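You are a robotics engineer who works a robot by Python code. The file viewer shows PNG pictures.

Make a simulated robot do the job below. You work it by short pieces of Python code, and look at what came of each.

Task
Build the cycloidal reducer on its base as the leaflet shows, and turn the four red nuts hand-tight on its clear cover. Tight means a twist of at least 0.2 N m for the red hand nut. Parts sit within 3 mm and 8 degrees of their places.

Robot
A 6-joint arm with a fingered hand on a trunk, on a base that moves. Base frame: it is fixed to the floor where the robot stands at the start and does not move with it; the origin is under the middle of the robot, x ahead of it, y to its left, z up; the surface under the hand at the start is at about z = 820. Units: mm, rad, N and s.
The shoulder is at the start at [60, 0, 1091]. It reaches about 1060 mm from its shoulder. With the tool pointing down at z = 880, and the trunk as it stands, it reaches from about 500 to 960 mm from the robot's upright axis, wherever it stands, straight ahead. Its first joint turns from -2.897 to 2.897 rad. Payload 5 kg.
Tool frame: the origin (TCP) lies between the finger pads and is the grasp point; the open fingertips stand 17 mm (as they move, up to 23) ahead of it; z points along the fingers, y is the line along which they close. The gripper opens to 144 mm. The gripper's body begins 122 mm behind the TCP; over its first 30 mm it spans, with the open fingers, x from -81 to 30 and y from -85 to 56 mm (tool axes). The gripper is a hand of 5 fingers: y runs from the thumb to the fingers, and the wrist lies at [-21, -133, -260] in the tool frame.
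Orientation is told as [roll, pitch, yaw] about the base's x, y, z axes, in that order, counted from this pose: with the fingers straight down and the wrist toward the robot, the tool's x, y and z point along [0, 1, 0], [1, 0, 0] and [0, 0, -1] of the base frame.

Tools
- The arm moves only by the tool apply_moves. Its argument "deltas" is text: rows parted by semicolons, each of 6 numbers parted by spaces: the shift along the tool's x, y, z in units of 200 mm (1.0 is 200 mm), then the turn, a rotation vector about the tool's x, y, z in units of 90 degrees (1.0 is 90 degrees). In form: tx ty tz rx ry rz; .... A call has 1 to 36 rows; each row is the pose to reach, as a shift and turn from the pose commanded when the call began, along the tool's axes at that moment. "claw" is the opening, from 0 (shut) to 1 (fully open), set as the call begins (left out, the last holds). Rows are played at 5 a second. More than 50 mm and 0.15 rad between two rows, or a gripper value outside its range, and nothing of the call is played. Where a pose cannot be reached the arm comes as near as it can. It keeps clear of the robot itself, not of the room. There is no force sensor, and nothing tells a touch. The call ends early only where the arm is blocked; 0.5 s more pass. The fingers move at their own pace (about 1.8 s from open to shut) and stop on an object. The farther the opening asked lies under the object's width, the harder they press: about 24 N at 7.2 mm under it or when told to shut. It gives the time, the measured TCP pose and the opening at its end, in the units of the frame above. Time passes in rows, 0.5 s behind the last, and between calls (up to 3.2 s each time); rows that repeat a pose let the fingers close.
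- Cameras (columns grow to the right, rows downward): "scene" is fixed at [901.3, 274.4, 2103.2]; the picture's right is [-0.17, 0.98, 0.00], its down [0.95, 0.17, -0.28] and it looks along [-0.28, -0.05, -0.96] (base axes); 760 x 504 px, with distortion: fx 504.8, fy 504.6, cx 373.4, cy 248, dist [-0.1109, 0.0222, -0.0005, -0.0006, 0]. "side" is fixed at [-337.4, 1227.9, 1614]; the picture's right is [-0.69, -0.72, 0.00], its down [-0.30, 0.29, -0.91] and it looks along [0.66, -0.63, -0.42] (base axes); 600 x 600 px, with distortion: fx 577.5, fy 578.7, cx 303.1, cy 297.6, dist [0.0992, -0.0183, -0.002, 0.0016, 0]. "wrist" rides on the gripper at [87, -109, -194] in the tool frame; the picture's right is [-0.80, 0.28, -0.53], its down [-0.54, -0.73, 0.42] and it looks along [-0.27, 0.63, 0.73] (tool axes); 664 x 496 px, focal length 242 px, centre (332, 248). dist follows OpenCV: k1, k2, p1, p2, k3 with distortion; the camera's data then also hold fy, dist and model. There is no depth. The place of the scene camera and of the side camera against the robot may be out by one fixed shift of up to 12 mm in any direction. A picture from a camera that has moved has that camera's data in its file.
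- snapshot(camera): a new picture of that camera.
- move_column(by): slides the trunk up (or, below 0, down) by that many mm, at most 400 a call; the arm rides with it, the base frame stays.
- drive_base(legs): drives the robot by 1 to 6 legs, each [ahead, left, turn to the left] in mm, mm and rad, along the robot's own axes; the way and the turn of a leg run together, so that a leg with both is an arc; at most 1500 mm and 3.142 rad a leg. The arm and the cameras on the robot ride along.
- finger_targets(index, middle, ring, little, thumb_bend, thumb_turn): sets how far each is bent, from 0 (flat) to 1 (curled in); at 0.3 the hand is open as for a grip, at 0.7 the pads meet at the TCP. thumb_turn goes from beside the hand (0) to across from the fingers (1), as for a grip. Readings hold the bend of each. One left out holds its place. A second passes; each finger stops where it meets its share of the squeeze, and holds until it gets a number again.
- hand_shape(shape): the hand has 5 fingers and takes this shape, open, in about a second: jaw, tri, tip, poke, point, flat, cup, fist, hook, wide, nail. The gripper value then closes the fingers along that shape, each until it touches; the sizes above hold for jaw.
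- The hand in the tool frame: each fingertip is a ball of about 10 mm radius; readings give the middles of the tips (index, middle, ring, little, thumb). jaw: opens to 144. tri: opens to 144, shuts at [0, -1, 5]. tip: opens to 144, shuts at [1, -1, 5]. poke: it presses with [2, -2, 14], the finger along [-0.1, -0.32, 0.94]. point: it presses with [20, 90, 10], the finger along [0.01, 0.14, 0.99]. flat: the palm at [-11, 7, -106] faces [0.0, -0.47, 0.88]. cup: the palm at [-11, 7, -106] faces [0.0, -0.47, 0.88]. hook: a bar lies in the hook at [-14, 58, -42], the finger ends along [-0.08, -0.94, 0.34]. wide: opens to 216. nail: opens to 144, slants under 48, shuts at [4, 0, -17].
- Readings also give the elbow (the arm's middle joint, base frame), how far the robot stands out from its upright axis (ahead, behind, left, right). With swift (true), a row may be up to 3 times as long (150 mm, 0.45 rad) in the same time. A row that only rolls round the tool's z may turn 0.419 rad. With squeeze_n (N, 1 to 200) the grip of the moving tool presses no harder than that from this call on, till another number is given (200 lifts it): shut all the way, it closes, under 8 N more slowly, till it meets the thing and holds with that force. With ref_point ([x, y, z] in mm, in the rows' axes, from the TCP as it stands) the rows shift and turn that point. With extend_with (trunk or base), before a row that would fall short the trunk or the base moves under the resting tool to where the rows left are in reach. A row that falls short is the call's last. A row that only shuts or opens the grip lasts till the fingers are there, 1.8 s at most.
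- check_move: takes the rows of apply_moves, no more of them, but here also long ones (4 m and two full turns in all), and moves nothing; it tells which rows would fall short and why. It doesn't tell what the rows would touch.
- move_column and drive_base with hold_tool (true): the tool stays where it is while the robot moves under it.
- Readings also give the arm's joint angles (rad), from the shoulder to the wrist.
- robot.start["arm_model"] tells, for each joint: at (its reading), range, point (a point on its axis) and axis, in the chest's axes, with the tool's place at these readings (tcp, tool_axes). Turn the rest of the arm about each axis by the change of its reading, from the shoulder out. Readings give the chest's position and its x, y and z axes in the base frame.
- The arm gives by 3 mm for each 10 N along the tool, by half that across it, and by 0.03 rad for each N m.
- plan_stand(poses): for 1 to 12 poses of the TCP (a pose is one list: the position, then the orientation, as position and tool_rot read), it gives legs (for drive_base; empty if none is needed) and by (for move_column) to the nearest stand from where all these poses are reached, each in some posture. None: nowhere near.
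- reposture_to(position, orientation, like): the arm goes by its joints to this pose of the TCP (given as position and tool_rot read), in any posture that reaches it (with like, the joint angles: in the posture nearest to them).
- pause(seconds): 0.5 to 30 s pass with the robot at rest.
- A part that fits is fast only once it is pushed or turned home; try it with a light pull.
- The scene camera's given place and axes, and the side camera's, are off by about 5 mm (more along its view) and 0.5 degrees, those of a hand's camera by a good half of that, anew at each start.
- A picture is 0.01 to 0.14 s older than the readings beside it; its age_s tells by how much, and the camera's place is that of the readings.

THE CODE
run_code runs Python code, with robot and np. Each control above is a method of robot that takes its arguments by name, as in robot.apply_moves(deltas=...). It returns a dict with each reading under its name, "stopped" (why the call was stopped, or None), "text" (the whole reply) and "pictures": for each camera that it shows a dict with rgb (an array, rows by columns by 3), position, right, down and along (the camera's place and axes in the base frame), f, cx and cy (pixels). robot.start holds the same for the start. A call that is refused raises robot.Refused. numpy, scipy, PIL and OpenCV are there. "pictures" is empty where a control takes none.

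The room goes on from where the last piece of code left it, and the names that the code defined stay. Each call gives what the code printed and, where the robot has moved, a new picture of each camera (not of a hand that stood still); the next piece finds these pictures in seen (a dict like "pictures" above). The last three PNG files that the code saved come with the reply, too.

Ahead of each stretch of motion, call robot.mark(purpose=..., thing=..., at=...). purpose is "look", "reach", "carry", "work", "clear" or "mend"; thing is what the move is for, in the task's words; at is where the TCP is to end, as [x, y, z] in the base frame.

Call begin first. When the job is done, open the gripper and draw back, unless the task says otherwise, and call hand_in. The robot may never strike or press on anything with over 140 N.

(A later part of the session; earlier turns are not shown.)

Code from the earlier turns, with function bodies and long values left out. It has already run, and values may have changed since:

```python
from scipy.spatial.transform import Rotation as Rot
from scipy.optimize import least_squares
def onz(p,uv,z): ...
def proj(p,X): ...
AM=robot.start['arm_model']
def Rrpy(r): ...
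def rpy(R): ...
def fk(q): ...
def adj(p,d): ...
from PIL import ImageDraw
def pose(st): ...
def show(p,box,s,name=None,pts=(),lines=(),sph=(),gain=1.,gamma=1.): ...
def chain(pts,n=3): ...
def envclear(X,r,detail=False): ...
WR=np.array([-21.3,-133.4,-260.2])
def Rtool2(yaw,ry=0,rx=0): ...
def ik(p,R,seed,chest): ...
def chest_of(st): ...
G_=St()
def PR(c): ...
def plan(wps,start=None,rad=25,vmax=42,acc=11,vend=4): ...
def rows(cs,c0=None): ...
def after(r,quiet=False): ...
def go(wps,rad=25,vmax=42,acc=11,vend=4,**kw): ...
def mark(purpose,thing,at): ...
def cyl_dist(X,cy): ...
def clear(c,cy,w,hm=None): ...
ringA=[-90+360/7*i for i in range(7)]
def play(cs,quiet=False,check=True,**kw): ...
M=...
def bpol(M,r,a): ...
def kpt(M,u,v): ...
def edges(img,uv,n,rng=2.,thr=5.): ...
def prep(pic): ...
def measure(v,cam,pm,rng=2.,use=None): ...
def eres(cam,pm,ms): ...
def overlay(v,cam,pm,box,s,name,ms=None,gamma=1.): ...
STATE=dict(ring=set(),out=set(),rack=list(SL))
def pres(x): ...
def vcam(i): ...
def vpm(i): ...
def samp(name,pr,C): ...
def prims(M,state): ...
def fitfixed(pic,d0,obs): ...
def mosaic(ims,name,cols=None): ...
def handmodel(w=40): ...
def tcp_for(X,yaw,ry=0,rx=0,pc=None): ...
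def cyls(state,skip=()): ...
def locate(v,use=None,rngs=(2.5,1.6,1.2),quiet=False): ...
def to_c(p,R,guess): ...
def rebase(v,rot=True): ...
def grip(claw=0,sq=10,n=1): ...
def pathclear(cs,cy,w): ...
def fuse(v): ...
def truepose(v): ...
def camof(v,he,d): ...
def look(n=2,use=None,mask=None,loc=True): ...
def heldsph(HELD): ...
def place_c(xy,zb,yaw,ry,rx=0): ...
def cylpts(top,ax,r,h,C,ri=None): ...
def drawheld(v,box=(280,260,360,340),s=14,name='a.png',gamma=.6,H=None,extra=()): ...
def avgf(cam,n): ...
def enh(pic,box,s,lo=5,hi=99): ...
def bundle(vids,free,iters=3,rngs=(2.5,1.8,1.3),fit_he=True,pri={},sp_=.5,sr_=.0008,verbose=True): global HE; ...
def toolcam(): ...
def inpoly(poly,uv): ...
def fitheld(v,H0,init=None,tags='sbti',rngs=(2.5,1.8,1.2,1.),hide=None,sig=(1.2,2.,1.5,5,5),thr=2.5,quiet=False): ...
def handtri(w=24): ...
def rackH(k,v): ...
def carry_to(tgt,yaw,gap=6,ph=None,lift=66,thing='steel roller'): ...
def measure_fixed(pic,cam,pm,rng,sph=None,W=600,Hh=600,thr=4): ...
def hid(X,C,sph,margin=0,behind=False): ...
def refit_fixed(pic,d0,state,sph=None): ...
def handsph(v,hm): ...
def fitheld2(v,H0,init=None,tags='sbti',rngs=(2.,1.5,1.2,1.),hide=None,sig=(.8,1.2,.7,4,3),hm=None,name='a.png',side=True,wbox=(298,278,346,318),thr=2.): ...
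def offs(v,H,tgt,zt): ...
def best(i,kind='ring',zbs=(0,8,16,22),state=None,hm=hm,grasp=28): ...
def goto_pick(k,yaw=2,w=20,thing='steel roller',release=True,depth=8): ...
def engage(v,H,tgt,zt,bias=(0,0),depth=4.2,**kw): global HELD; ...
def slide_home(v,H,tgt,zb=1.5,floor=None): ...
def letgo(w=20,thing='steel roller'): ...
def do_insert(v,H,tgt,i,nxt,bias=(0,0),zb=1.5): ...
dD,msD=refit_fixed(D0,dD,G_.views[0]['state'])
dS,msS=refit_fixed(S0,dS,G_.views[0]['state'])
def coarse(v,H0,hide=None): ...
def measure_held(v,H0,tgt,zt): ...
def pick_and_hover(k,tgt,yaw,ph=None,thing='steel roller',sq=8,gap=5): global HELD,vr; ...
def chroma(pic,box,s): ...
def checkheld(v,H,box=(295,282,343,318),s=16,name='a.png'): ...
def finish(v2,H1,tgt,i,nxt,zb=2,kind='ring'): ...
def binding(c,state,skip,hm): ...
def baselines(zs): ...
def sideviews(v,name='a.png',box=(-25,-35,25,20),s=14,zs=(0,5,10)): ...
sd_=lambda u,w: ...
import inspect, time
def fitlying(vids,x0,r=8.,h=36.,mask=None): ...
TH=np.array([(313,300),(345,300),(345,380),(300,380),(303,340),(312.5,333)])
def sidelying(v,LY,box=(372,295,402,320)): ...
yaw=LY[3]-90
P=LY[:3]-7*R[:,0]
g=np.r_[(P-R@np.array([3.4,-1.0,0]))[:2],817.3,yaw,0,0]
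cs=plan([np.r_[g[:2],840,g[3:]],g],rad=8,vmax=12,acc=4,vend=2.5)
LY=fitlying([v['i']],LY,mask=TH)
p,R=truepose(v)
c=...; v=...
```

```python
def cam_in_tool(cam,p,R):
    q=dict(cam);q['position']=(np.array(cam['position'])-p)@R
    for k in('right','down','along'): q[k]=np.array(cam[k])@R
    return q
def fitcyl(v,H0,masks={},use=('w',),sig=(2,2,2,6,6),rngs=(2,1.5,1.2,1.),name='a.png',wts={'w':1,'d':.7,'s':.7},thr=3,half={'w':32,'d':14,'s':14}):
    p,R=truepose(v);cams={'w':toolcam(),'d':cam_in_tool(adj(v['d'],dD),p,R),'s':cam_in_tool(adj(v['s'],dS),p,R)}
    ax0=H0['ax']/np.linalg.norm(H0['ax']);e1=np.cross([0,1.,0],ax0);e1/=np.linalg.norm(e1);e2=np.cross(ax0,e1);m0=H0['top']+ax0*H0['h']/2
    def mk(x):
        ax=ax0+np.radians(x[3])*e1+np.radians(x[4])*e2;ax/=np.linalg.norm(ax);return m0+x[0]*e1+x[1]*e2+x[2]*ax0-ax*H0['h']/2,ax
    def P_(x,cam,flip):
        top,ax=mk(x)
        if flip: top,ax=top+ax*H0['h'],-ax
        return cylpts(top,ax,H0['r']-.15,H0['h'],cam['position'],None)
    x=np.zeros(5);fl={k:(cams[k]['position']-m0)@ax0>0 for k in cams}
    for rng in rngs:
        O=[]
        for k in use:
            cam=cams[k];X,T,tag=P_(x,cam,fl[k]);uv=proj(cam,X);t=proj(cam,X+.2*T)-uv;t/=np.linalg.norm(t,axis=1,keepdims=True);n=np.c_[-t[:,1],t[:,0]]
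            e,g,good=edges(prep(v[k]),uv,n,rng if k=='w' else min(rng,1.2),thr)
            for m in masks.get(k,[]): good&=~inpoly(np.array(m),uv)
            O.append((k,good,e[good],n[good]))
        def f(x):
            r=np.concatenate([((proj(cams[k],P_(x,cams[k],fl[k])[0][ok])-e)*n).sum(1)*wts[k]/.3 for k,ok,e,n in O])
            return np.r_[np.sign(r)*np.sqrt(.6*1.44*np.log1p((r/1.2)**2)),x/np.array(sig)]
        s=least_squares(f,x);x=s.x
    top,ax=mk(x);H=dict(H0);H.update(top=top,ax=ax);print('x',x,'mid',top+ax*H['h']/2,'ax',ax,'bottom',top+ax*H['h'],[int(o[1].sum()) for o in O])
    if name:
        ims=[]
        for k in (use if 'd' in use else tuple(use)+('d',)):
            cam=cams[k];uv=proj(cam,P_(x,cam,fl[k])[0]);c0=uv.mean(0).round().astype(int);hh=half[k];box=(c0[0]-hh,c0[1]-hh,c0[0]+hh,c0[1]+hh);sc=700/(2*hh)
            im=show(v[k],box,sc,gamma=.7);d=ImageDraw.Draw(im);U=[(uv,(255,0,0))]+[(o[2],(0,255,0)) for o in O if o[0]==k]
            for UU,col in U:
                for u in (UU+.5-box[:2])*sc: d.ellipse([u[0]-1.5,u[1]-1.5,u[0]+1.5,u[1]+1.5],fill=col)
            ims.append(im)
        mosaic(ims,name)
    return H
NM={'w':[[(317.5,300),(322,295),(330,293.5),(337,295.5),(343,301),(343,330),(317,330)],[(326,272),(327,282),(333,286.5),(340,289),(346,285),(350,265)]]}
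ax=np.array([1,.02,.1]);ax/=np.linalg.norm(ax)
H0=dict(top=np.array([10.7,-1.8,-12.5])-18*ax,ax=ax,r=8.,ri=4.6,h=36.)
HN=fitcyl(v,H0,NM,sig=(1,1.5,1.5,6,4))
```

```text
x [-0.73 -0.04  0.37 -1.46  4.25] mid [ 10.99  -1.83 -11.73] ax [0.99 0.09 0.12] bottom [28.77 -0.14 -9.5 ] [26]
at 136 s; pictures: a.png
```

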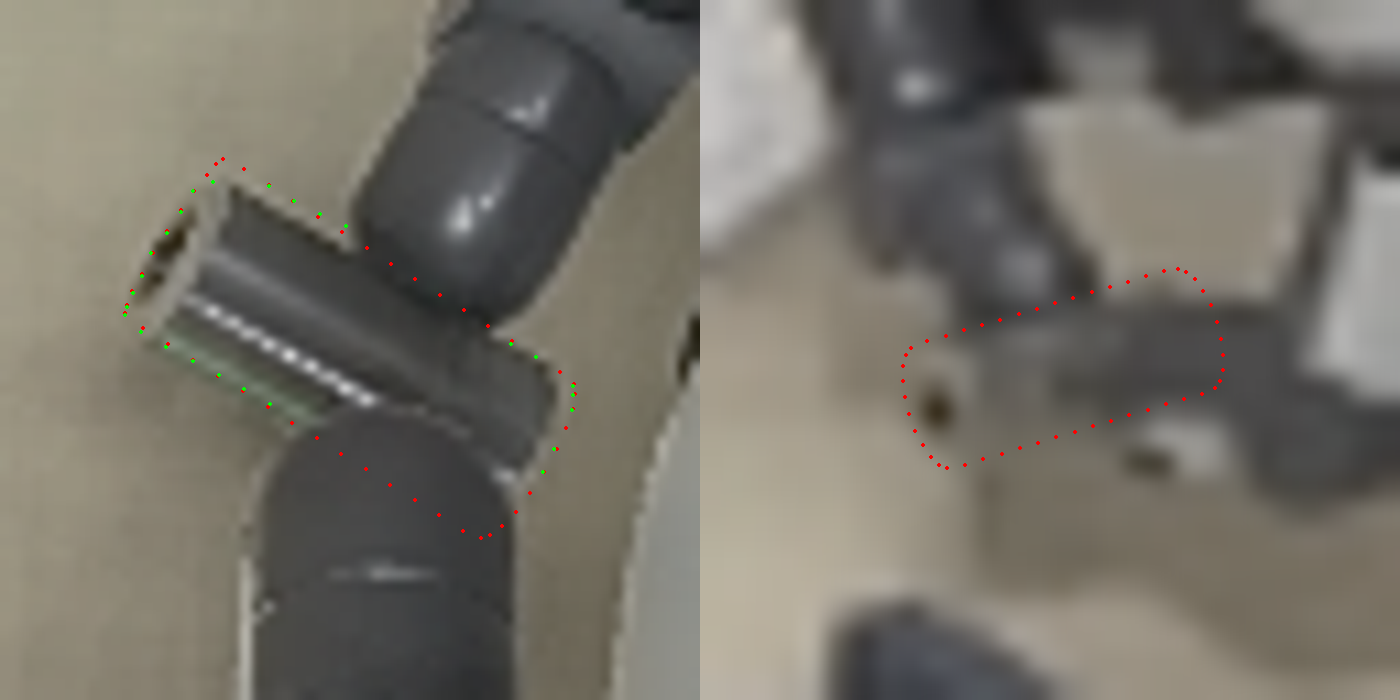

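```python
def handnail(w=10):
    h=w/2+11;o=[]
    o+=chain([(5,h-2,-15,10.5),(5,h+20,-22,11),(8,h+38,-50,12),(12,45,-98,15)],4)
    o+=chain([(3,-h-2,-17,11.5),(3,-h-20,-22,12),(3,-h-42,-30,14.5),(4,-h-38,-64,17),(8,-h-30,-100,22),(10,-33,-135,22)],3)
    for mcp,pip,dip,tp in[((-12,45,-98,14),(-13,48,-45,12),(-13,10,-48,11),(-13,-5,-75,10)),((-37,43,-103,14),(-36,47,-47,12),(-36,8,-52,11),(-35,-8,-88,10)),((-64,38,-112,14),(-59,42,-58,12),(-55,6,-62,11),(-52,-9,-98,10))]:
        o+=chain([mcp,pip,dip,tp],4)
        o+=chain([mcp,(mcp[0]*.8,-45,-155,24)],4)
    o+=chain([(12,45,-98,17),(5,-45,-155,26)],4)
    o+=chain([(-21,-65,-170,38),(-21,-100,-216,42),(-21,-133,-260,62)],2)
    o+=chain([(5,-80,-190,8),(80,-110,-198,8)],4);o.append(np.array((90,-116,-203,22.)))
    return np.array(o,float)
def orient_for(ax,yaw):
    s=least_squares(lambda a:Rtool2(yaw,a[0],a[1])@ax-[0,0,-1],[-85,0]);return np.r_[yaw,s.x]
def place_any(H,xy,zb,yaw):
    o=orient_for(H['ax'],yaw);return np.r_[np.r_[xy,zb]-Rtool2(*o)@(H['top']+H['ax']*H['h']),o]
tgt=bpol(M,56,ringA[5]);hn=handnail(18)
def tableclear(c,hm):
    p,R=PR(c);X=p+hm[:,:3]@R.T;edge=403-(X[:,1]+80)*.05
    dz=X[:,2]-818;dx=edge-X[:,0];d=np.where(dx>0,np.hypot(dx,np.maximum(dz,0)),dz)-hm[:,3];return d.min(),int(d.argmin())
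RNG=np.array([j['range'] for j in AM['joints']]) if 'joints' in AM else None;print(RNG)
for yaw in range(30,171,10):
    out=[]
    for e in(-4,8,14,20):
        c=place_any(HN,tgt,M['bz']+35.3-e,yaw);out.append(round(clear(c,cyls(STATE,['ring5','ringS5']),0,hn),1))
    c=place_any(HN,tgt,M['bz']+35.3-14,yaw);p,R=PR(c)
    print(yaw,c[4:],out,binding(c,STATE,['ring5'],hn)[:2],np.round(tableclear(c,hn),1),'wrist',p+R@WR,'cam',p+R@toolcam()['position'])
```

```text
None
30 [-82.83   5.38] [np.float64(3.1), np.float64(-5.8), np.float64(-6.2), np.float64(-11.4)] [('stud1', -6.2, 37), ('ringS4', -5.5, 6)] [37.8 83. ] wrist [223.55  71.32 942.58] cam [257.08  33.13 823.86]
40 [-82.83   5.38] [np.float64(1.8), np.float64(-10.0), np.float64(-10.6), np.float64(-10.9)] [('stud1', -10.6, 36), ('ringS4', -4.9, 5)] [37.8 83. ] wrist [201.43  29.22 942.58] cam [241.08  -2.57 823.86]
50 [-82.83   5.38] [np.float64(0.6), np.float64(-11.4), np.float64(-11.9), np.float64(-11.9)] [('stud1', -11.9, 35), ('ringS4', -4.3, 4)] [37.8 83. ] wrist [186.96 -16.09 942.58] cam [231.53 -40.51 823.86]
60 [-82.83   5.38] [np.float64(-1.7), np.float64(-7.1), np.float64(-7.1), np.float64(-7.6)] [('stud1', -7.1, 35), ('post1', -3.4, 5)] [37.8 83. ] wrist [180.57 -63.22 942.58] cam [228.7  -79.53 823.86]
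70 [-82.83   5.38] [np.float64(-6.8), np.float64(-9.7), np.float64(-9.7), np.float64(-9.7)] [('post1', -9.7, 5), ('stud1', -6.8, 5)] [38.8 83. ] wrist [ 182.47 -110.74  942.58] cam [ 232.7  -118.45  823.86]
80 [-82.83   5.38] [np.float64(-12.4), np.float64(-15.3), np.float64(-15.3), np.float64(-15.3)] [('post1', -15.3, 4), ('stud1', -12.4, 4)] [39.6  8. ] wrist [ 192.58 -157.21  942.58] cam [ 243.39 -156.08  823.86]
90 [-82.83   5.38] [np.float64(-7.8), np.float64(-10.8), np.float64(-10.8), np.float64(-10.8)] [('post1', -10.8, 4), ('stud1', -7.8, 4)] [39.6  8. ] wrist [ 210.62 -201.22  942.58] cam [ 260.46 -191.28  823.86]
100 [-82.83   5.38] [np.float64(-5.7), np.float64(-6.2), np.float64(-9.1), np.float64(-9.1)] [('post2', -9.1, 19), ('stud2', -6.2, 19)] [39.6  8. ] wrist [ 236.02 -241.43  942.58] cam [ 283.38 -222.98  823.86]
110 [-82.83   5.38] [np.float64(-9.1), np.float64(-9.8), np.float64(-12.8), np.float64(-12.8)] [('post2', -12.8, 19), ('stud2', -9.8, 19)] [39.7  8. ] wrist [ 268.02 -276.61  942.58] cam [ 311.46 -250.23  823.86]
120 [-82.83   5.38] [np.float64(-11.1), np.float64(-13.2), np.float64(-14.1), np.float64(-16.2)] [('post2', -14.1, 20), ('stud2', -13.2, 20)] [40.2  7. ] wrist [ 305.64 -305.71  942.58] cam [ 343.84 -272.18  823.86]
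130 [-82.83   5.38] [np.float64(-11.4), np.float64(-15.2), np.float64(-15.2), np.float64(-18.2)] [('stud2', -15.2, 21), ('post2', -13.9, 21)] [15.7 98. ] wrist [ 347.75 -327.83  942.58] cam [ 379.54 -288.18  823.86]
140 [-82.83   5.38] [np.float64(-8.5), np.float64(-10.6), np.float64(-12.3), np.float64(-13.6)] [('post2', -12.3, 22), ('stud2', -10.6, 22)] [-16.1  98. ] wrist [ 393.05 -342.3   942.58] cam [ 417.48 -297.73  823.86]
150 [-82.83   5.38] [np.float64(-3.7), np.float64(-4.7), np.float64(-7.2), np.float64(-7.7)] [('post2', -7.2, 23), ('stud2', -4.7, 23)] [-16.1  98. ] wrist [ 440.18 -348.69  942.58] cam [ 456.49 -300.55  823.86]
160 [-82.83   5.38] [np.float64(4.1), np.float64(2.4), np.float64(-1.3), np.float64(-7.1)] [('out2', -1.3, 18), ('post2', 0.8, 24)] [-16.1  98. ] wrist [ 487.7  -346.79  942.58] cam [ 495.41 -296.56  823.86]
170 [-82.83   5.38] [np.float64(-0.2), np.float64(-4.7), np.float64(-4.7), np.float64(-4.7)] [('xctr', -4.7, 18), ('out2', 0.4, 20)] [-16.1  98. ] wrist [ 534.17 -336.67  942.58] cam [ 533.04 -285.86  823.86]
at 136 s; pictures: none, as the robot has not moved
```

```python
print(AM.keys());print({k:AM[k] for k in AM if 'range' in k})
# a wrist view that shows the empty pegs
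for i in (30,32,34,36):
    V=G_.views[i];print(i,V['c'],'dp' in V)
i=[i for i,V in enumerate(G_.views) if 'dp' in V and abs(V['c'][1]-190)<30 and V['c'][2]<900][-1];cam=vcam(i);print(i,G_.views[i]['c'])
L=[[ [M[k+'x'],M[k+'y'],M['kz']],[M[k+'x'],M[k+'y'],M['kz']+10]] for k in('r0','r1','r2','r3','r4','r5')]
cur=G_.views[-1];camd=adj(cur['d'],dD)
show(camd,(360,330,440,380),16,'a.png',lines=L,gamma=.55)
cams=adj(cur['s'],dS)
for uv in [(390,226),(400,210),(426,228),(416,237),(412,229),(398,234),(389,191),(385,268)]:
    print(uv,onz(cams,uv,822))
show(cams,(280,180,440,290),8,'b.png')
```

```text
dict_keys(['at', 'range', 'point', 'axis', 'slides', 'tcp', 'tool_axes'])
{'range': [[-2.86234, 2.86234], [-1.46608, 2.05949], [0.0, 0.0], [0.03491, 2.56563], [-2.86234, 2.86234], [-2.86234, 2.86234], [-3.00197, 3.00197]]}
30 [530.84 -31.39 901.81 -69.     0.     0.  ] True
32 [531.34 -31.02 864.14 -69.     0.     0.  ] True
34 [481.58 191.11 857.4    2.     0.     0.  ] True
36 [ 463.09 -121.91  891.05    8.      0.      0.  ] True
34 [481.58 191.11 857.4    2.     0.     0.  ]
(390, 226) [490.48 239.62 822.  ]
(400, 210) [441.21 258.65 822.  ]
(426, 228) [479.6 334.8 822. ]
(416, 237) [508.92 312.34 822.  ]
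(412, 229) [488.75 298.54 822.  ]
(398, 234) [508.86 264.13 822.  ]
(389, 191) [392.05 220.53 822.  ]
(385, 268) [606.02 245.7  822.  ]
at 136 s; pictures: a.png, b.png
```

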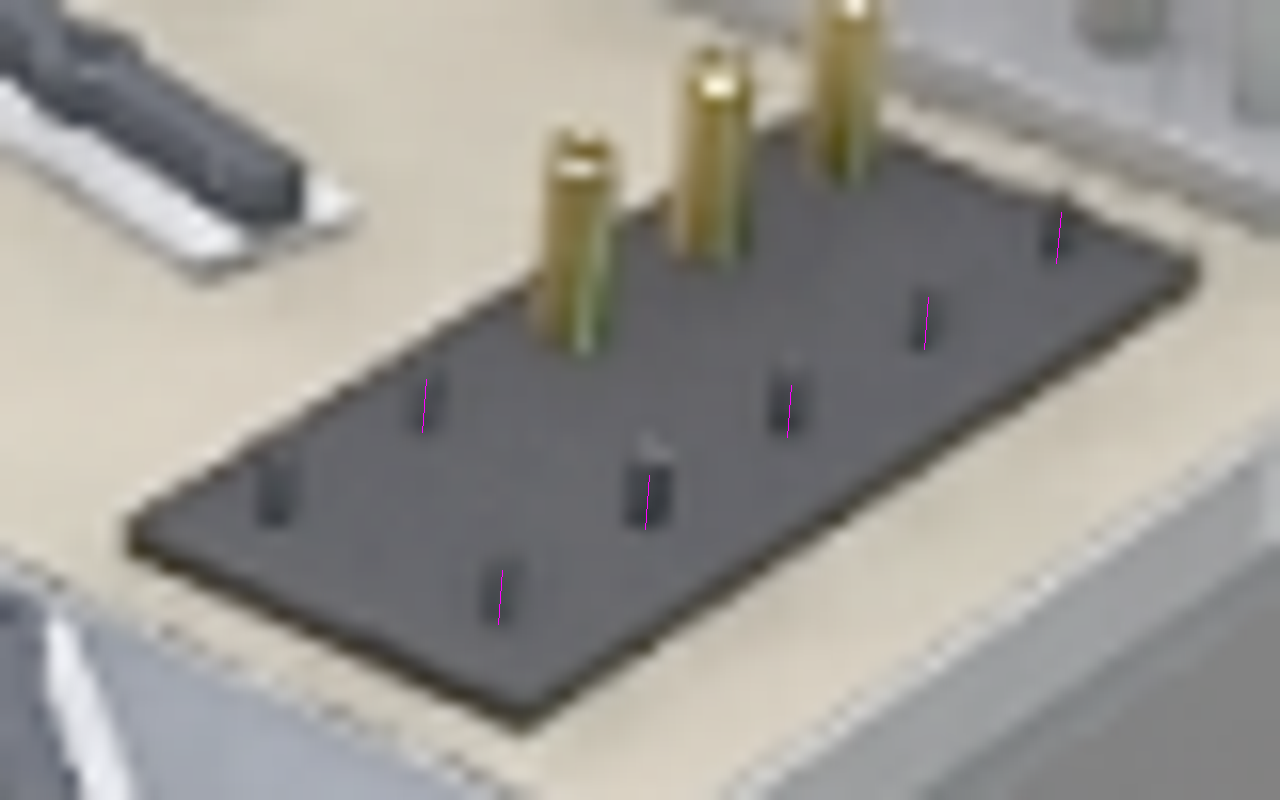

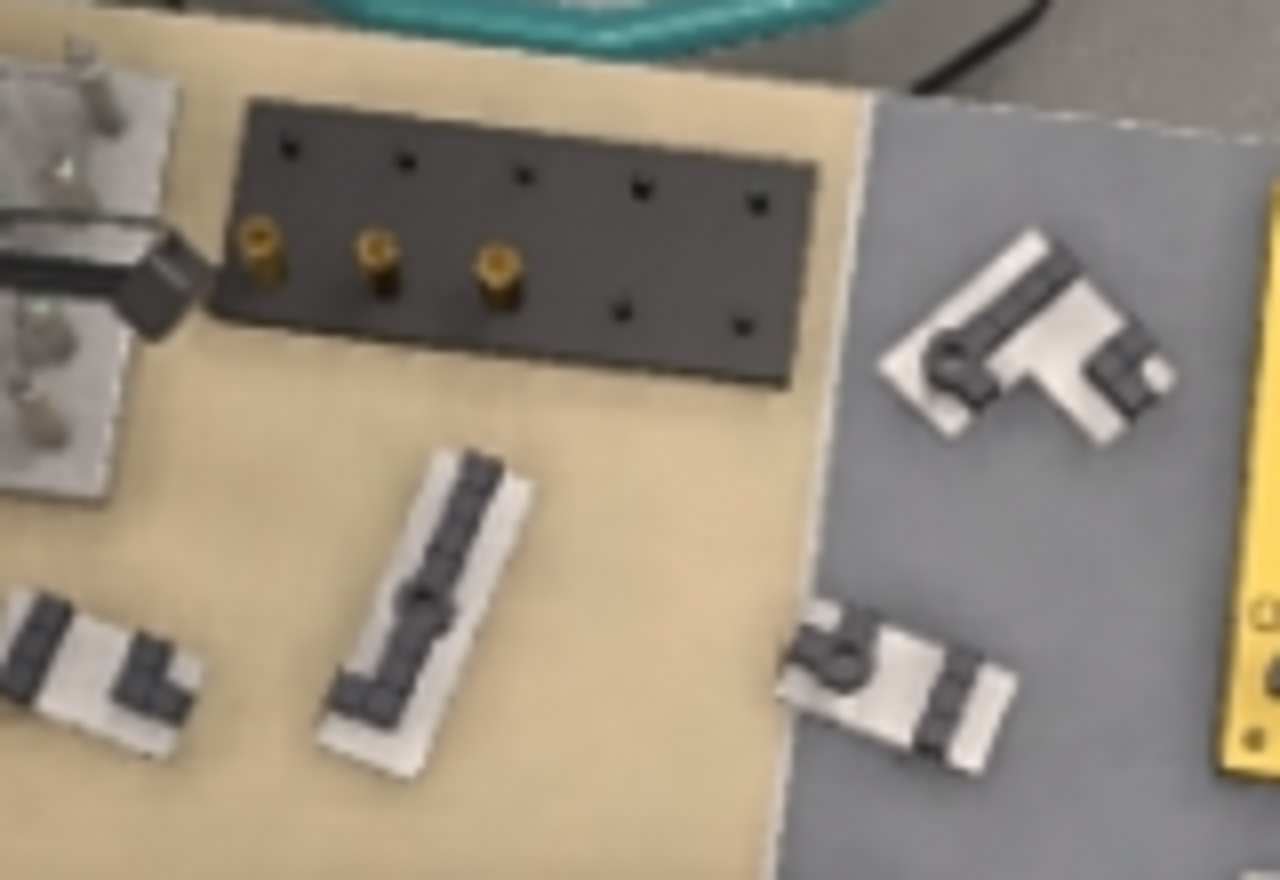

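```python
RNG=np.array(AM['range'])
pegs=[(M[k+'x'],M[k+'y'],3.,M['kz']+15) for k in('r0','r1','r2','r3','r4','r5','r6')]
ch=chest_of(G_.st);print(ch)
res_=[]
for xy in [(461,196),(462,185),(463,170),(464,150),(465,130)]:
  for yaw in (90,100,110,120):
    c=place_any(HN,xy,M['kz'],yaw);p,R=PR(c)
    q,e=ik(p,R,[0.65,0.31,0,2.4,-0.78,-1.75,-0.61],ch)
    print(xy,yaw,'clr',round(clear(c,cyls(STATE)+pegs,0,hn),1),np.round(tableclear(c,hn),1),'q',q,round(e,4),'w',p+R@WR)
```

```text
(array([-147.8,   -1. ,  930.5]), array([[ 1., -0.,  0.],
       [ 0.,  1.,  0.],
       [-0., -0.,  1.]]))
(461, 196) 90 clr 4.5 [13.8  8. ] q [-0.23  0.18  0.    2.51 -0.15 -1.19 -1.04] 0.0 w [218.51  70.93 916.82]
(461, 196) 100 clr 7.6 [13.8  8. ] q [-0.09  0.22  0.    2.46 -0.47 -1.27 -0.88] 0.0 w [243.91  30.72 916.82]
(461, 196) 110 clr 10.2 [13.8  8. ] q [ 0.01  0.28  0.    2.37 -0.73 -1.38 -0.73] 0.0 w [275.91  -4.47 916.82]
(461, 196) 120 clr 6.3 [13.8  8. ] q [ 0.08  0.35  0.    2.25 -0.93 -1.51 -0.6 ] 0.0 w [313.53 -33.56 916.82]
(462, 185) 90 clr 5.6 [13.8  8. ] q [-0.19  0.18  0.    2.52 -0.19 -1.2  -1.02] 0.0 w [219.51  59.93 916.82]
(462, 185) 100 clr 7.4 [13.8  8. ] q [-0.06  0.22  0.    2.46 -0.5  -1.29 -0.86] 0.0 w [244.91  19.72 916.82]
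(462, 185) 110 clr 4.5 [13.8  8. ] q [ 0.04  0.28  0.    2.37 -0.76 -1.4  -0.72] 0.0 w [276.91 -15.47 916.82]
(462, 185) 120 clr -2.6 [13.8  8. ] q [ 0.11  0.35  0.    2.24 -0.95 -1.53 -0.59] 0.0 w [314.53 -44.56 916.82]
(463, 170) 90 clr 4.3 [13.8  8. ] q [-0.15  0.18  0.    2.52 -0.24 -1.22 -1.  ] 0.0 w [220.51  44.93 916.82]
(463, 170) 100 clr 3.5 [13.8  8. ] q [-0.02  0.22  0.    2.46 -0.54 -1.31 -0.84] 0.0 w [245.91   4.72 916.82]
(463, 170) 110 clr -0.6 [13.8  8. ] q [ 0.08  0.28  0.    2.36 -0.79 -1.42 -0.7 ] 0.0 w [277.91 -30.47 916.82]
(463, 170) 120 clr -10.4 [13.8  8. ] q [ 0.15  0.36  0.    2.24 -0.97 -1.55 -0.57] 0.0 w [315.53 -59.56 916.82]
(464, 150) 90 clr -1.6 [13.8  8. ] q [-0.08  0.18  0.    2.53 -0.3  -1.24 -0.97] 0.0 w [221.51  24.93 916.82]
(464, 150) 100 clr -5.2 [13.8  8. ] q [ 0.04  0.22  0.    2.45 -0.6  -1.33 -0.81] 0.0 w [246.91 -15.28 916.82]
(464, 150) 110 clr -4.7 [13.8  8. ] q [ 0.14  0.29  0.    2.35 -0.83 -1.45 -0.68] 0.0 w [278.91 -50.47 916.82]
(464, 150) 120 clr -5.9 [13.8  8. ] q [ 0.19  0.37  0.    2.22 -1.   -1.58 -0.55] 0.0 w [316.53 -79.56 916.82]
(465, 130) 90 clr -5.2 [13.8  8. ] q [-0.02  0.18  0.    2.53 -0.37 -1.26 -0.94] 0.0 w [222.51   4.93 916.82]
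(465, 130) 100 clr 1.5 [13.8  8. ] q [ 0.1   0.23  0.    2.45 -0.65 -1.36 -0.79] 0.0 w [247.91 -35.28 916.82]
(465, 130) 110 clr -0.5 [13.8  8. ] q [ 0.19  0.3   0.    2.34 -0.87 -1.48 -0.65] 0.0 w [279.91 -70.47 916.82]
(465, 130) 120 clr -10.5 [13.8  8. ] q [ 0.24  0.38  0.    2.21 -1.03 -1.61 -0.53] 0.0 w [317.53 -99.56 916.82]
at 136 s; pictures: none, as the robot has not moved
```

```python
SPOT=np.array([461.,194.])
cpl=place_any(HN,SPOT,M['kz'],110);chov=cpl+[0,0,55,0,0,0]
cl=np.r_[645,-60,925,G_.c[3:]]
qa,e=ik(*PR(cl),np.array(G_.st['joint angles']),ch);qb,e2=ik(*PR(chov),[0,.28,0,2.37,-.73,-1.38,-.73],ch);print(qa,qb,e,e2)
def simpath(qa,qb,hm,ch,n=15,state=None):
    for t in np.linspace(0,1,n):
        a,B,pts=fk(qa+(qb-qa)*t);p=ch[0]+ch[1]@a;R=ch[1]@B;X=p+hm[:,:3]@R.T
        edge=403-(X[:,1]+80)*.05;dz=X[:,2]-830;dx=edge-X[:,0];tb=(np.where(dx>0,np.hypot(dx,np.maximum(dz,0)),dz)-hm[:,3]).min()
        print(round(t,2),p.round(),'z',R[:,2].round(2),'x',R[:,0].round(2),'env',envclear(X,hm[:,3]).min().round(),'cyl',(cyl_dist(X,cyls(state or STATE))-hm[:,3:4]).min().round(),'tab',tb.round())
hh=np.vstack([handnail(10),[np.r_[HN['top']+HN['ax']*t,9] for t in(6,18,30)]])
simpath(qa,qb,hh,ch)
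print(rpy(PR(chov)[1]),G_.st['tool_rot'],rpy(pose(G_.st)[1]))
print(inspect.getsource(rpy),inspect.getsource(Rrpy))
```

```text
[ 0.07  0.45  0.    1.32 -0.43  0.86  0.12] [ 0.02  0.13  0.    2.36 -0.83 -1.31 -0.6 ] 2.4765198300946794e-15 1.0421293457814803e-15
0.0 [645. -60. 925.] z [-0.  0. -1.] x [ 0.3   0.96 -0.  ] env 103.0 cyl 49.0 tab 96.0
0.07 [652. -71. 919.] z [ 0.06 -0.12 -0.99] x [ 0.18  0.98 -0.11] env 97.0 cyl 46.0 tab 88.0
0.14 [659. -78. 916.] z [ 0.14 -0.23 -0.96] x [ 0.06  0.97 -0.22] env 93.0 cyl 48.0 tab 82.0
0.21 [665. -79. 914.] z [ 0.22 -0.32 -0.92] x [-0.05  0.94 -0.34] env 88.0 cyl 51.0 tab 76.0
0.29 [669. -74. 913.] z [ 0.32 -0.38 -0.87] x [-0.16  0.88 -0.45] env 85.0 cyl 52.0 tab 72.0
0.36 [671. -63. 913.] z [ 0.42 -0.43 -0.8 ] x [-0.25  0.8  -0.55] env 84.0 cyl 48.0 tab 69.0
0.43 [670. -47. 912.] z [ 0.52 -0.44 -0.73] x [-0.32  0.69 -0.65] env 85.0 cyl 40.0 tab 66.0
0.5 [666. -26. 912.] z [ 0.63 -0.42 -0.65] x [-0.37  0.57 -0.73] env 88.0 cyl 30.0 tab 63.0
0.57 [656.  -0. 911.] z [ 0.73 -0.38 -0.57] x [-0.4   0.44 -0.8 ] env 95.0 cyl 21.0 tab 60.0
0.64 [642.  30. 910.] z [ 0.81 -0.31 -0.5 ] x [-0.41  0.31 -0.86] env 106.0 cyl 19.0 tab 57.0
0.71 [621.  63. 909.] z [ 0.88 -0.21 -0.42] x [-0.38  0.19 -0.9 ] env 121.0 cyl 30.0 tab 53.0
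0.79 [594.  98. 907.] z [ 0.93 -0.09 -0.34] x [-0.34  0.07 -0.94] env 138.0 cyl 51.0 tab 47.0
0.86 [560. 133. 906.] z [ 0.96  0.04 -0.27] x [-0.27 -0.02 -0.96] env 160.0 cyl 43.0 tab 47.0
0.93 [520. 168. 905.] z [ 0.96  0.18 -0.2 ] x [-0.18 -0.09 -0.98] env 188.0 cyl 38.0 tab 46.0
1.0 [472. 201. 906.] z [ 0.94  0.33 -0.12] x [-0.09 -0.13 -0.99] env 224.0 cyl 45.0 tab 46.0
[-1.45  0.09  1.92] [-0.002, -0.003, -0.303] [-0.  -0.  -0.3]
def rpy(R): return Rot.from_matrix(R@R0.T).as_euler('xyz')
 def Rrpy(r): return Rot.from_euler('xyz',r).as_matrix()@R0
at 136 s; pictures: none, as the robot has not moved
```

```python
cl=np.r_[645,-55,965,G_.c[3:]];chov=cpl+[0,0,70,0,0,0]
qa,e=ik(*PR(cl),np.array(G_.st['joint angles']),ch);qb,e2=ik(*PR(chov),qb,ch)
mark('mend','steel roller',cpl)
go([cl],vmax=26,acc=6,vend=6)
print(G_.st['width'],G_.st['fingertips'])
if 6<G_.st['width']<14:
    r=robot.reposture_to(position=[float(a) for a in chov[:3]],orientation=[float(a) for a in rpy(PR(chov)[1])],like=[float(a) for a in qb]);print(r['text'][:600])
    G_.c=chov.copy();after(r)
    v=look(8,loc=False)
    show(v['w'],(240,220,400,380),6,'a.png',gamma=.7)
    enh(v['d'],(330,290,450,400),8).save('c.png')
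```

```text
t 138.4 v 49 cmd [645.   -55.   965.   -17.23   0.     0.  ] err [-0.3  0.2  0.4] [-0.18 -0.18 -0.13] w 9.2 stop None q [0.059, 0.445, 0.0, 1.237, -0.459, 0.972, 0.073] chest [-147.9, -0.9, 930.5]
9.2 [[5.3, 13.9, -15.8], [-12.4, -4.9, -80.3], [-35.9, -7.6, -90.1], [-52.1, -9.2, -98.3], [2.8, -17.9, -17.6]]
Traceback (most recent call last):
  File "code84", line 7, in <module>
    r=robot.reposture_to(position=[float(a) for a in chov[:3]],orientation=[float(a) for a in rpy(PR(chov)[1])],like=[float(a) for a in qb]);print(r['text'][:600])
Refused: it found no way there; nothing moved
at 138 s; pictures: scene, wrist, side
```

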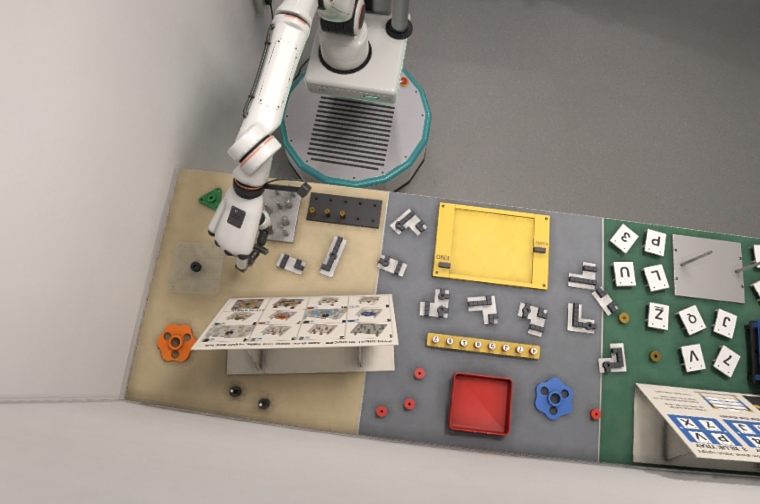

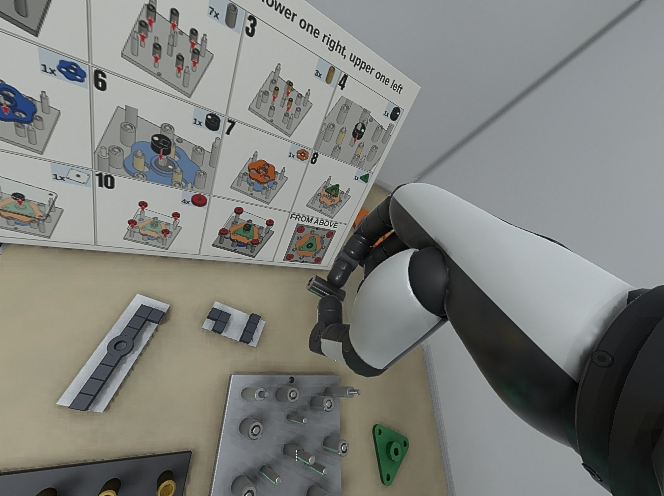

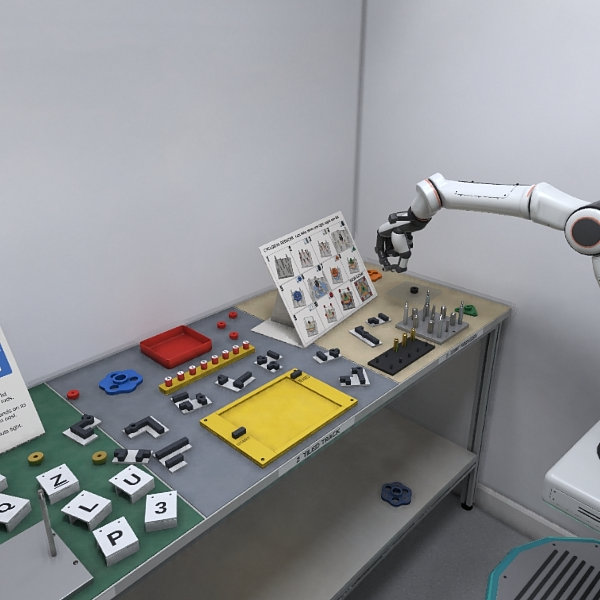

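```python
def c_of(p,R,seed):
    a=least_squares(lambda a:Rot.from_matrix(Rtool2(*a)@R.T).as_rotvec(),seed[3:]).x;return np.r_[p,a]
def jpath(qa,qb,ch,ts,c0,c1):
    out=[];c=c0
    def F(q): a,B,_=fk(q);return ch[0]+ch[1]@a,ch[1]@B
    for t in ts:
        p,R=F(qa+(qb-qa)*t);U,_,Vt=np.linalg.svd(R);c=c_of(p,U@Vt,c);out.append(c)
    return out
qa=np.array(G_.st['joint angles']);print(qa,qb)
cs=jpath(qa,qb,ch,np.linspace(0,1,25)[1:],G_.c,chov);print(np.round(cs[::3]),cs[-1],chov)
print(robot.check_move(deltas=rows(cs))['text'])
print(robot.check_move(deltas=rows([chov]))['text'])
print(robot.plan_stand(poses=[[*map(float,c[:3]),*map(float,rpy(PR(c)[1]))] for c in (chov,cpl)])['text'])
```

```text
[ 0.06  0.45  0.    1.24 -0.46  0.97  0.07] [ 0.02  0.1   0.    2.36 -0.85 -1.29 -0.56]
[[651. -64. 962. -13.  -4.  -3.]
 [665. -80. 954.   0. -16. -10.]
 [675. -78. 951.  16. -29. -13.]
 [678. -57. 949.  33. -42. -13.]
 [669. -18. 945.  50. -53. -11.]
 [643.  35. 939.  67. -63.  -7.]
 [598.  97. 932.  84. -71.  -2.]
 [530. 161. 924. 100. -78.   3.]] [472.31 201.   920.93 110.   -82.83   5.38] [472.3  201.   920.93 110.   -82.83   5.38]
every row is in reach
fingertips at the last pose, as now bent (base frame): [[451.0, 209.0, 916.0], [398.0, 172.0, 943.0], [393.0, 169.0, 968.0], [387.0, 168.0, 985.0], [461.0, 178.0, 922.0]]
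would fall short: row 1 (row 1: the arm can't take that pose from this posture; short by 211.0 mm and 1.693 rad; another posture of the arm reaches the last pose; with extend_with the robot looks for a place from which the rows are in reach)
fingertips at the last pose, as now bent (base frame): [[451.0, 209.0, 916.0], [398.0, 172.0, 943.0], [393.0, 169.0, 968.0], [387.0, 168.0, 985.0], [461.0, 178.0, 922.0]]
legs: []
by: 0.0
at 138 s; pictures: scene, wrist, side
```

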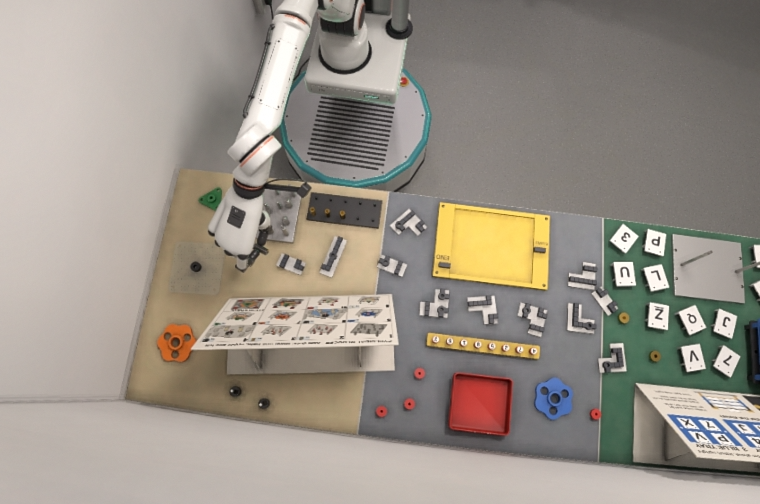

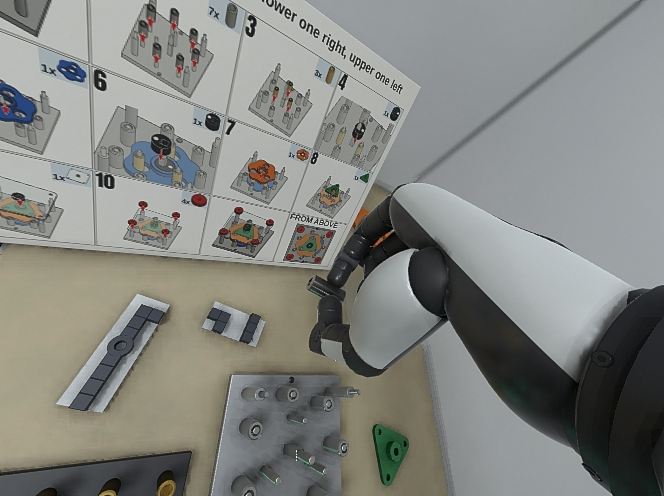

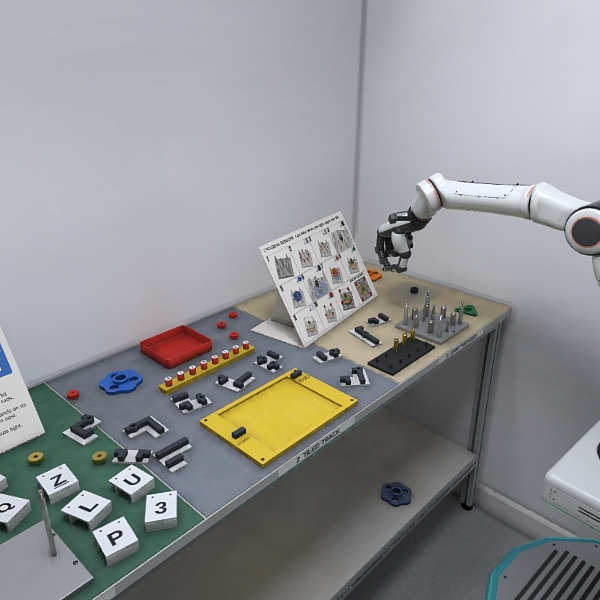

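```python
n=27;u=np.linspace(0,1,n+1)[1:]
def trap(u,a=.25):
    v=1/(1-a);return np.where(u<a,v*u*u/(2*a),np.where(u>1-a,1-v*(1-u)**2/(2*a),v*(u-a/2)))
ts=trap(u);cs=jpath(qa,qb,ch,ts,G_.c,chov)
q6=qa[5]+(qb[5]-qa[5])*ts;print(q6.round(2))
def steps(cs,c0=None):
    P=[PR(c) for c in [G_.c if c0 is None else c0]+list(cs)]
    return np.array([(np.linalg.norm(b[0]-a[0]),Rot.from_matrix(b[1]@a[1].T).magnitude()) for a,b in zip(P[:-1],P[1:])])
print(steps(cs).max(0))
mark('mend','steel roller',cpl)
play(cs);print(G_.st['fingertips'])
v=look(8,loc=False)
show(v['w'],(240,220,400,380),6,'a.png',gamma=.7)
enh(v['d'],(330,290,450,400),8).save('c.png')
```

```text
[ 0.96  0.94  0.9   0.84  0.77  0.67  0.57  0.46  0.34  0.23  0.12  0.01 -0.1  -0.22 -0.33 -0.44 -0.55 -0.66 -0.77 -0.89 -0.99 -1.08 -1.16 -1.22 -1.26 -1.28
 -1.29]
[35.01  0.13]
t 144.4 v 49 cmd [472.31 201.   920.93 110.   -82.83   5.38] err [-0.01  0.5  -0.93] [-0.06 -0.16 -0.04] w 9.2 stop None q [0.017, 0.099, 0.0, 2.356, -0.852, -1.293, -0.567] chest [-149.1, 1.2, 931.6]
[[5.3, 13.9, -15.8], [-12.4, -4.9, -80.3], [-35.9, -7.6, -90.1], [-52.1, -9.2, -98.3], [2.8, -17.9, -17.6]]
at 144 s; pictures: scene, wrist, side, a.png, c.png
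```

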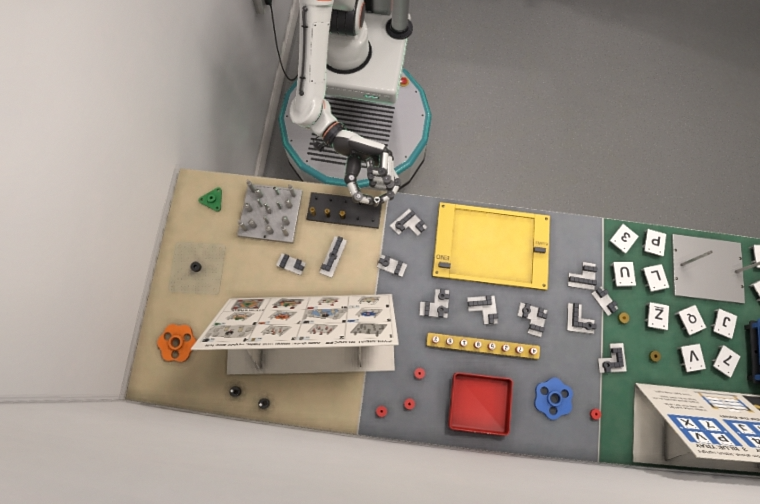

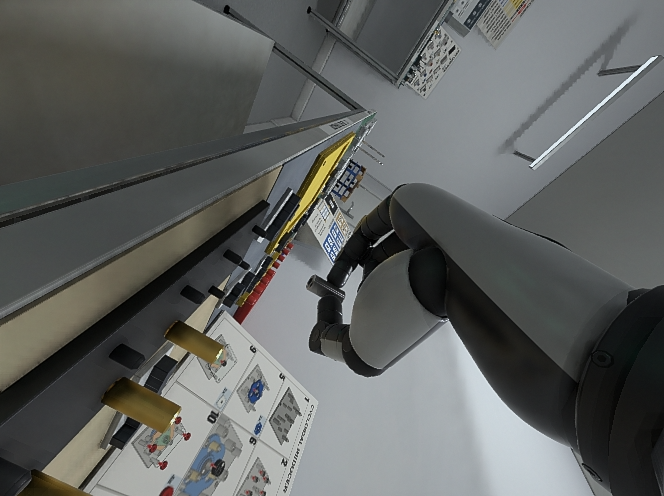

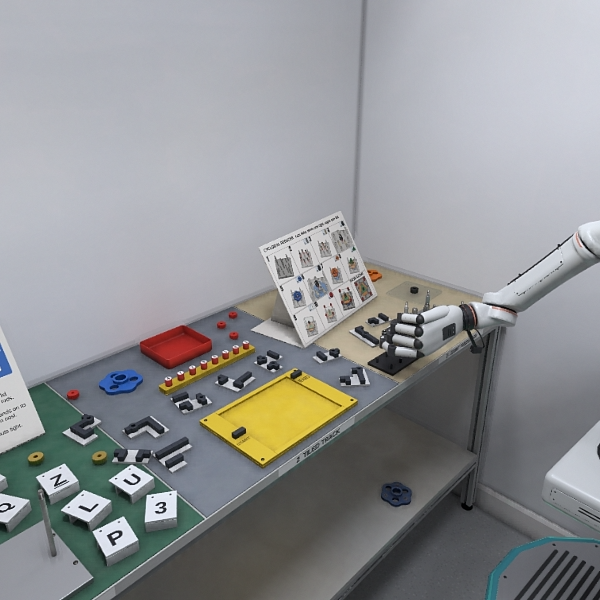

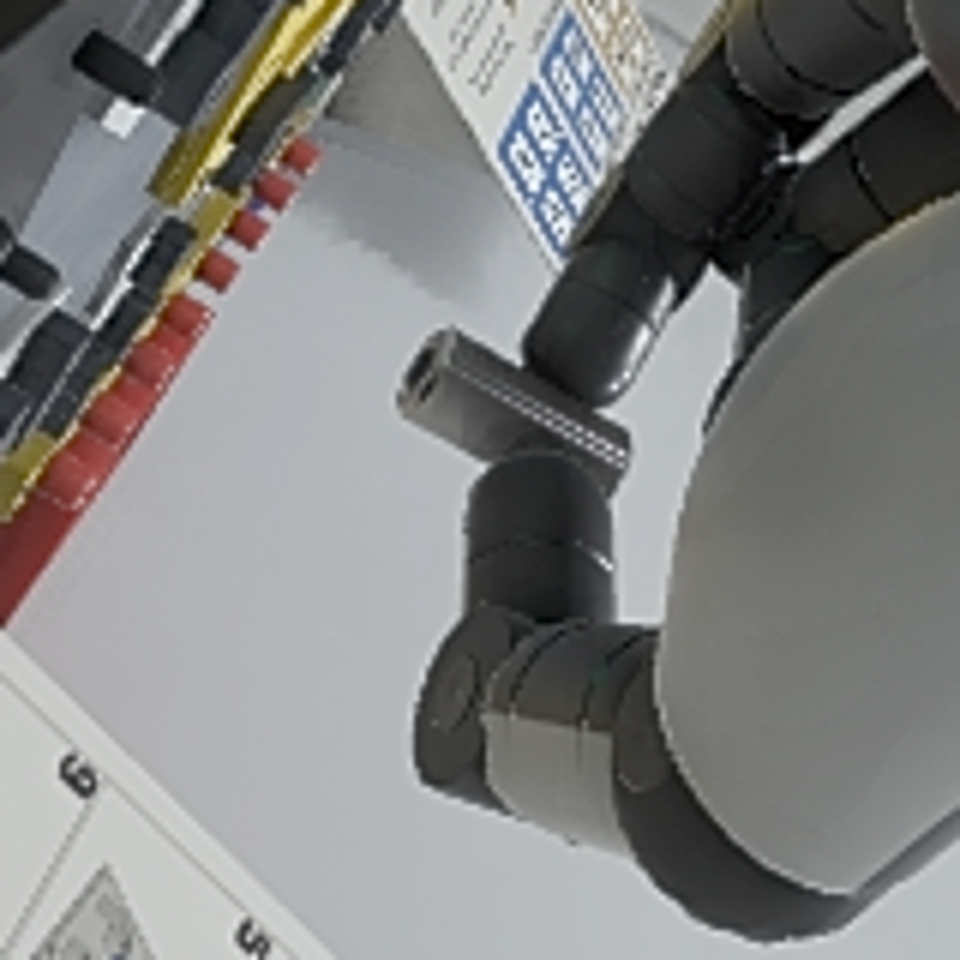

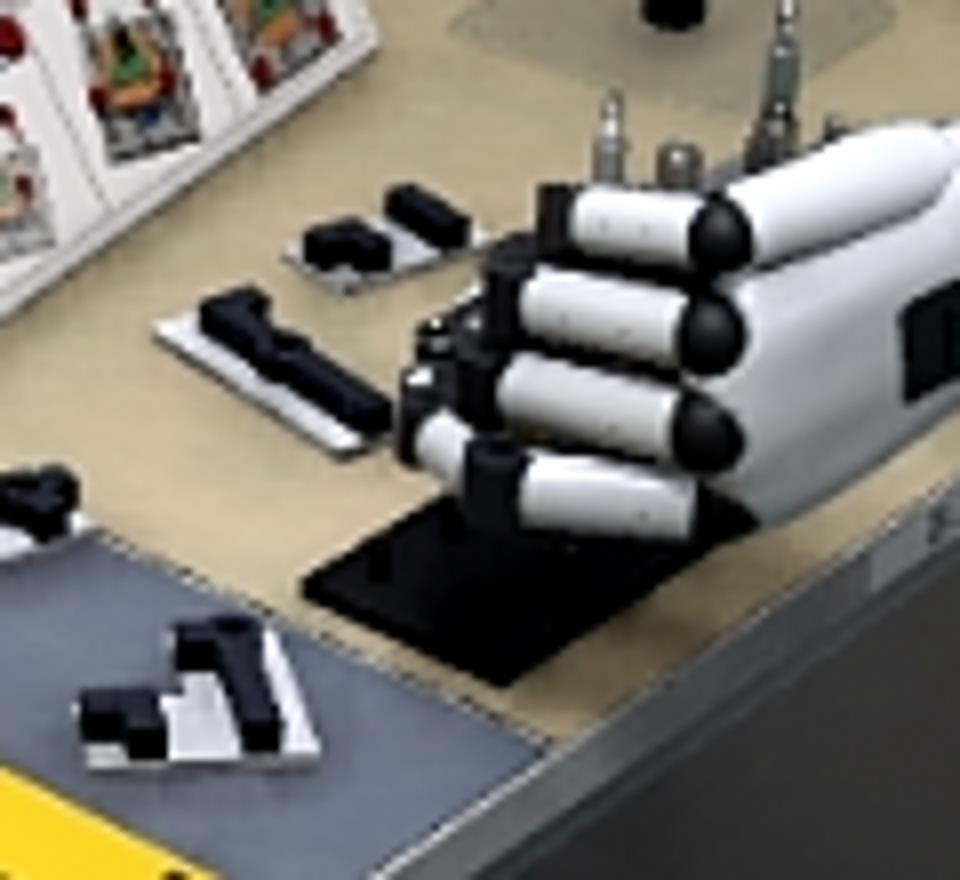

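```python
HN2=fitcyl(v,HN,NM,sig=(1,1.,1.5,5,4))
p,R=truepose(v);print('axis in base',np.degrees(R@HN2['ax'])[:2],'bottom',p+R@(HN2['top']+36*HN2['ax']))
cam=adj(v['d'],dD);hm_=handnail(10)
show(cam,(370,290,500,380),10,'b.png',sph=[(p+R@h[:3],h[3]) for h in hm_[::2]],gamma=.7)
cam=adj(v['s'],dS)
show(cam,(290,100,420,220),9,'c.png',sph=[(p+R@h[:3],h[3]) for h in hm_[::2]],gamma=.7)
VCLEAR=v['i']
```

```text
x [-0.43 -0.92 -0.16  3.07 -4.21] mid [ 10.87  -2.76 -11.32] ax [1.   0.02 0.07] bottom [ 28.82  -2.39 -10.03] [32]
axis in base [-1.33 -5.05] bottom [461.41 192.25 893.85]
at 144 s; pictures: a.png, b.png, c.png
```

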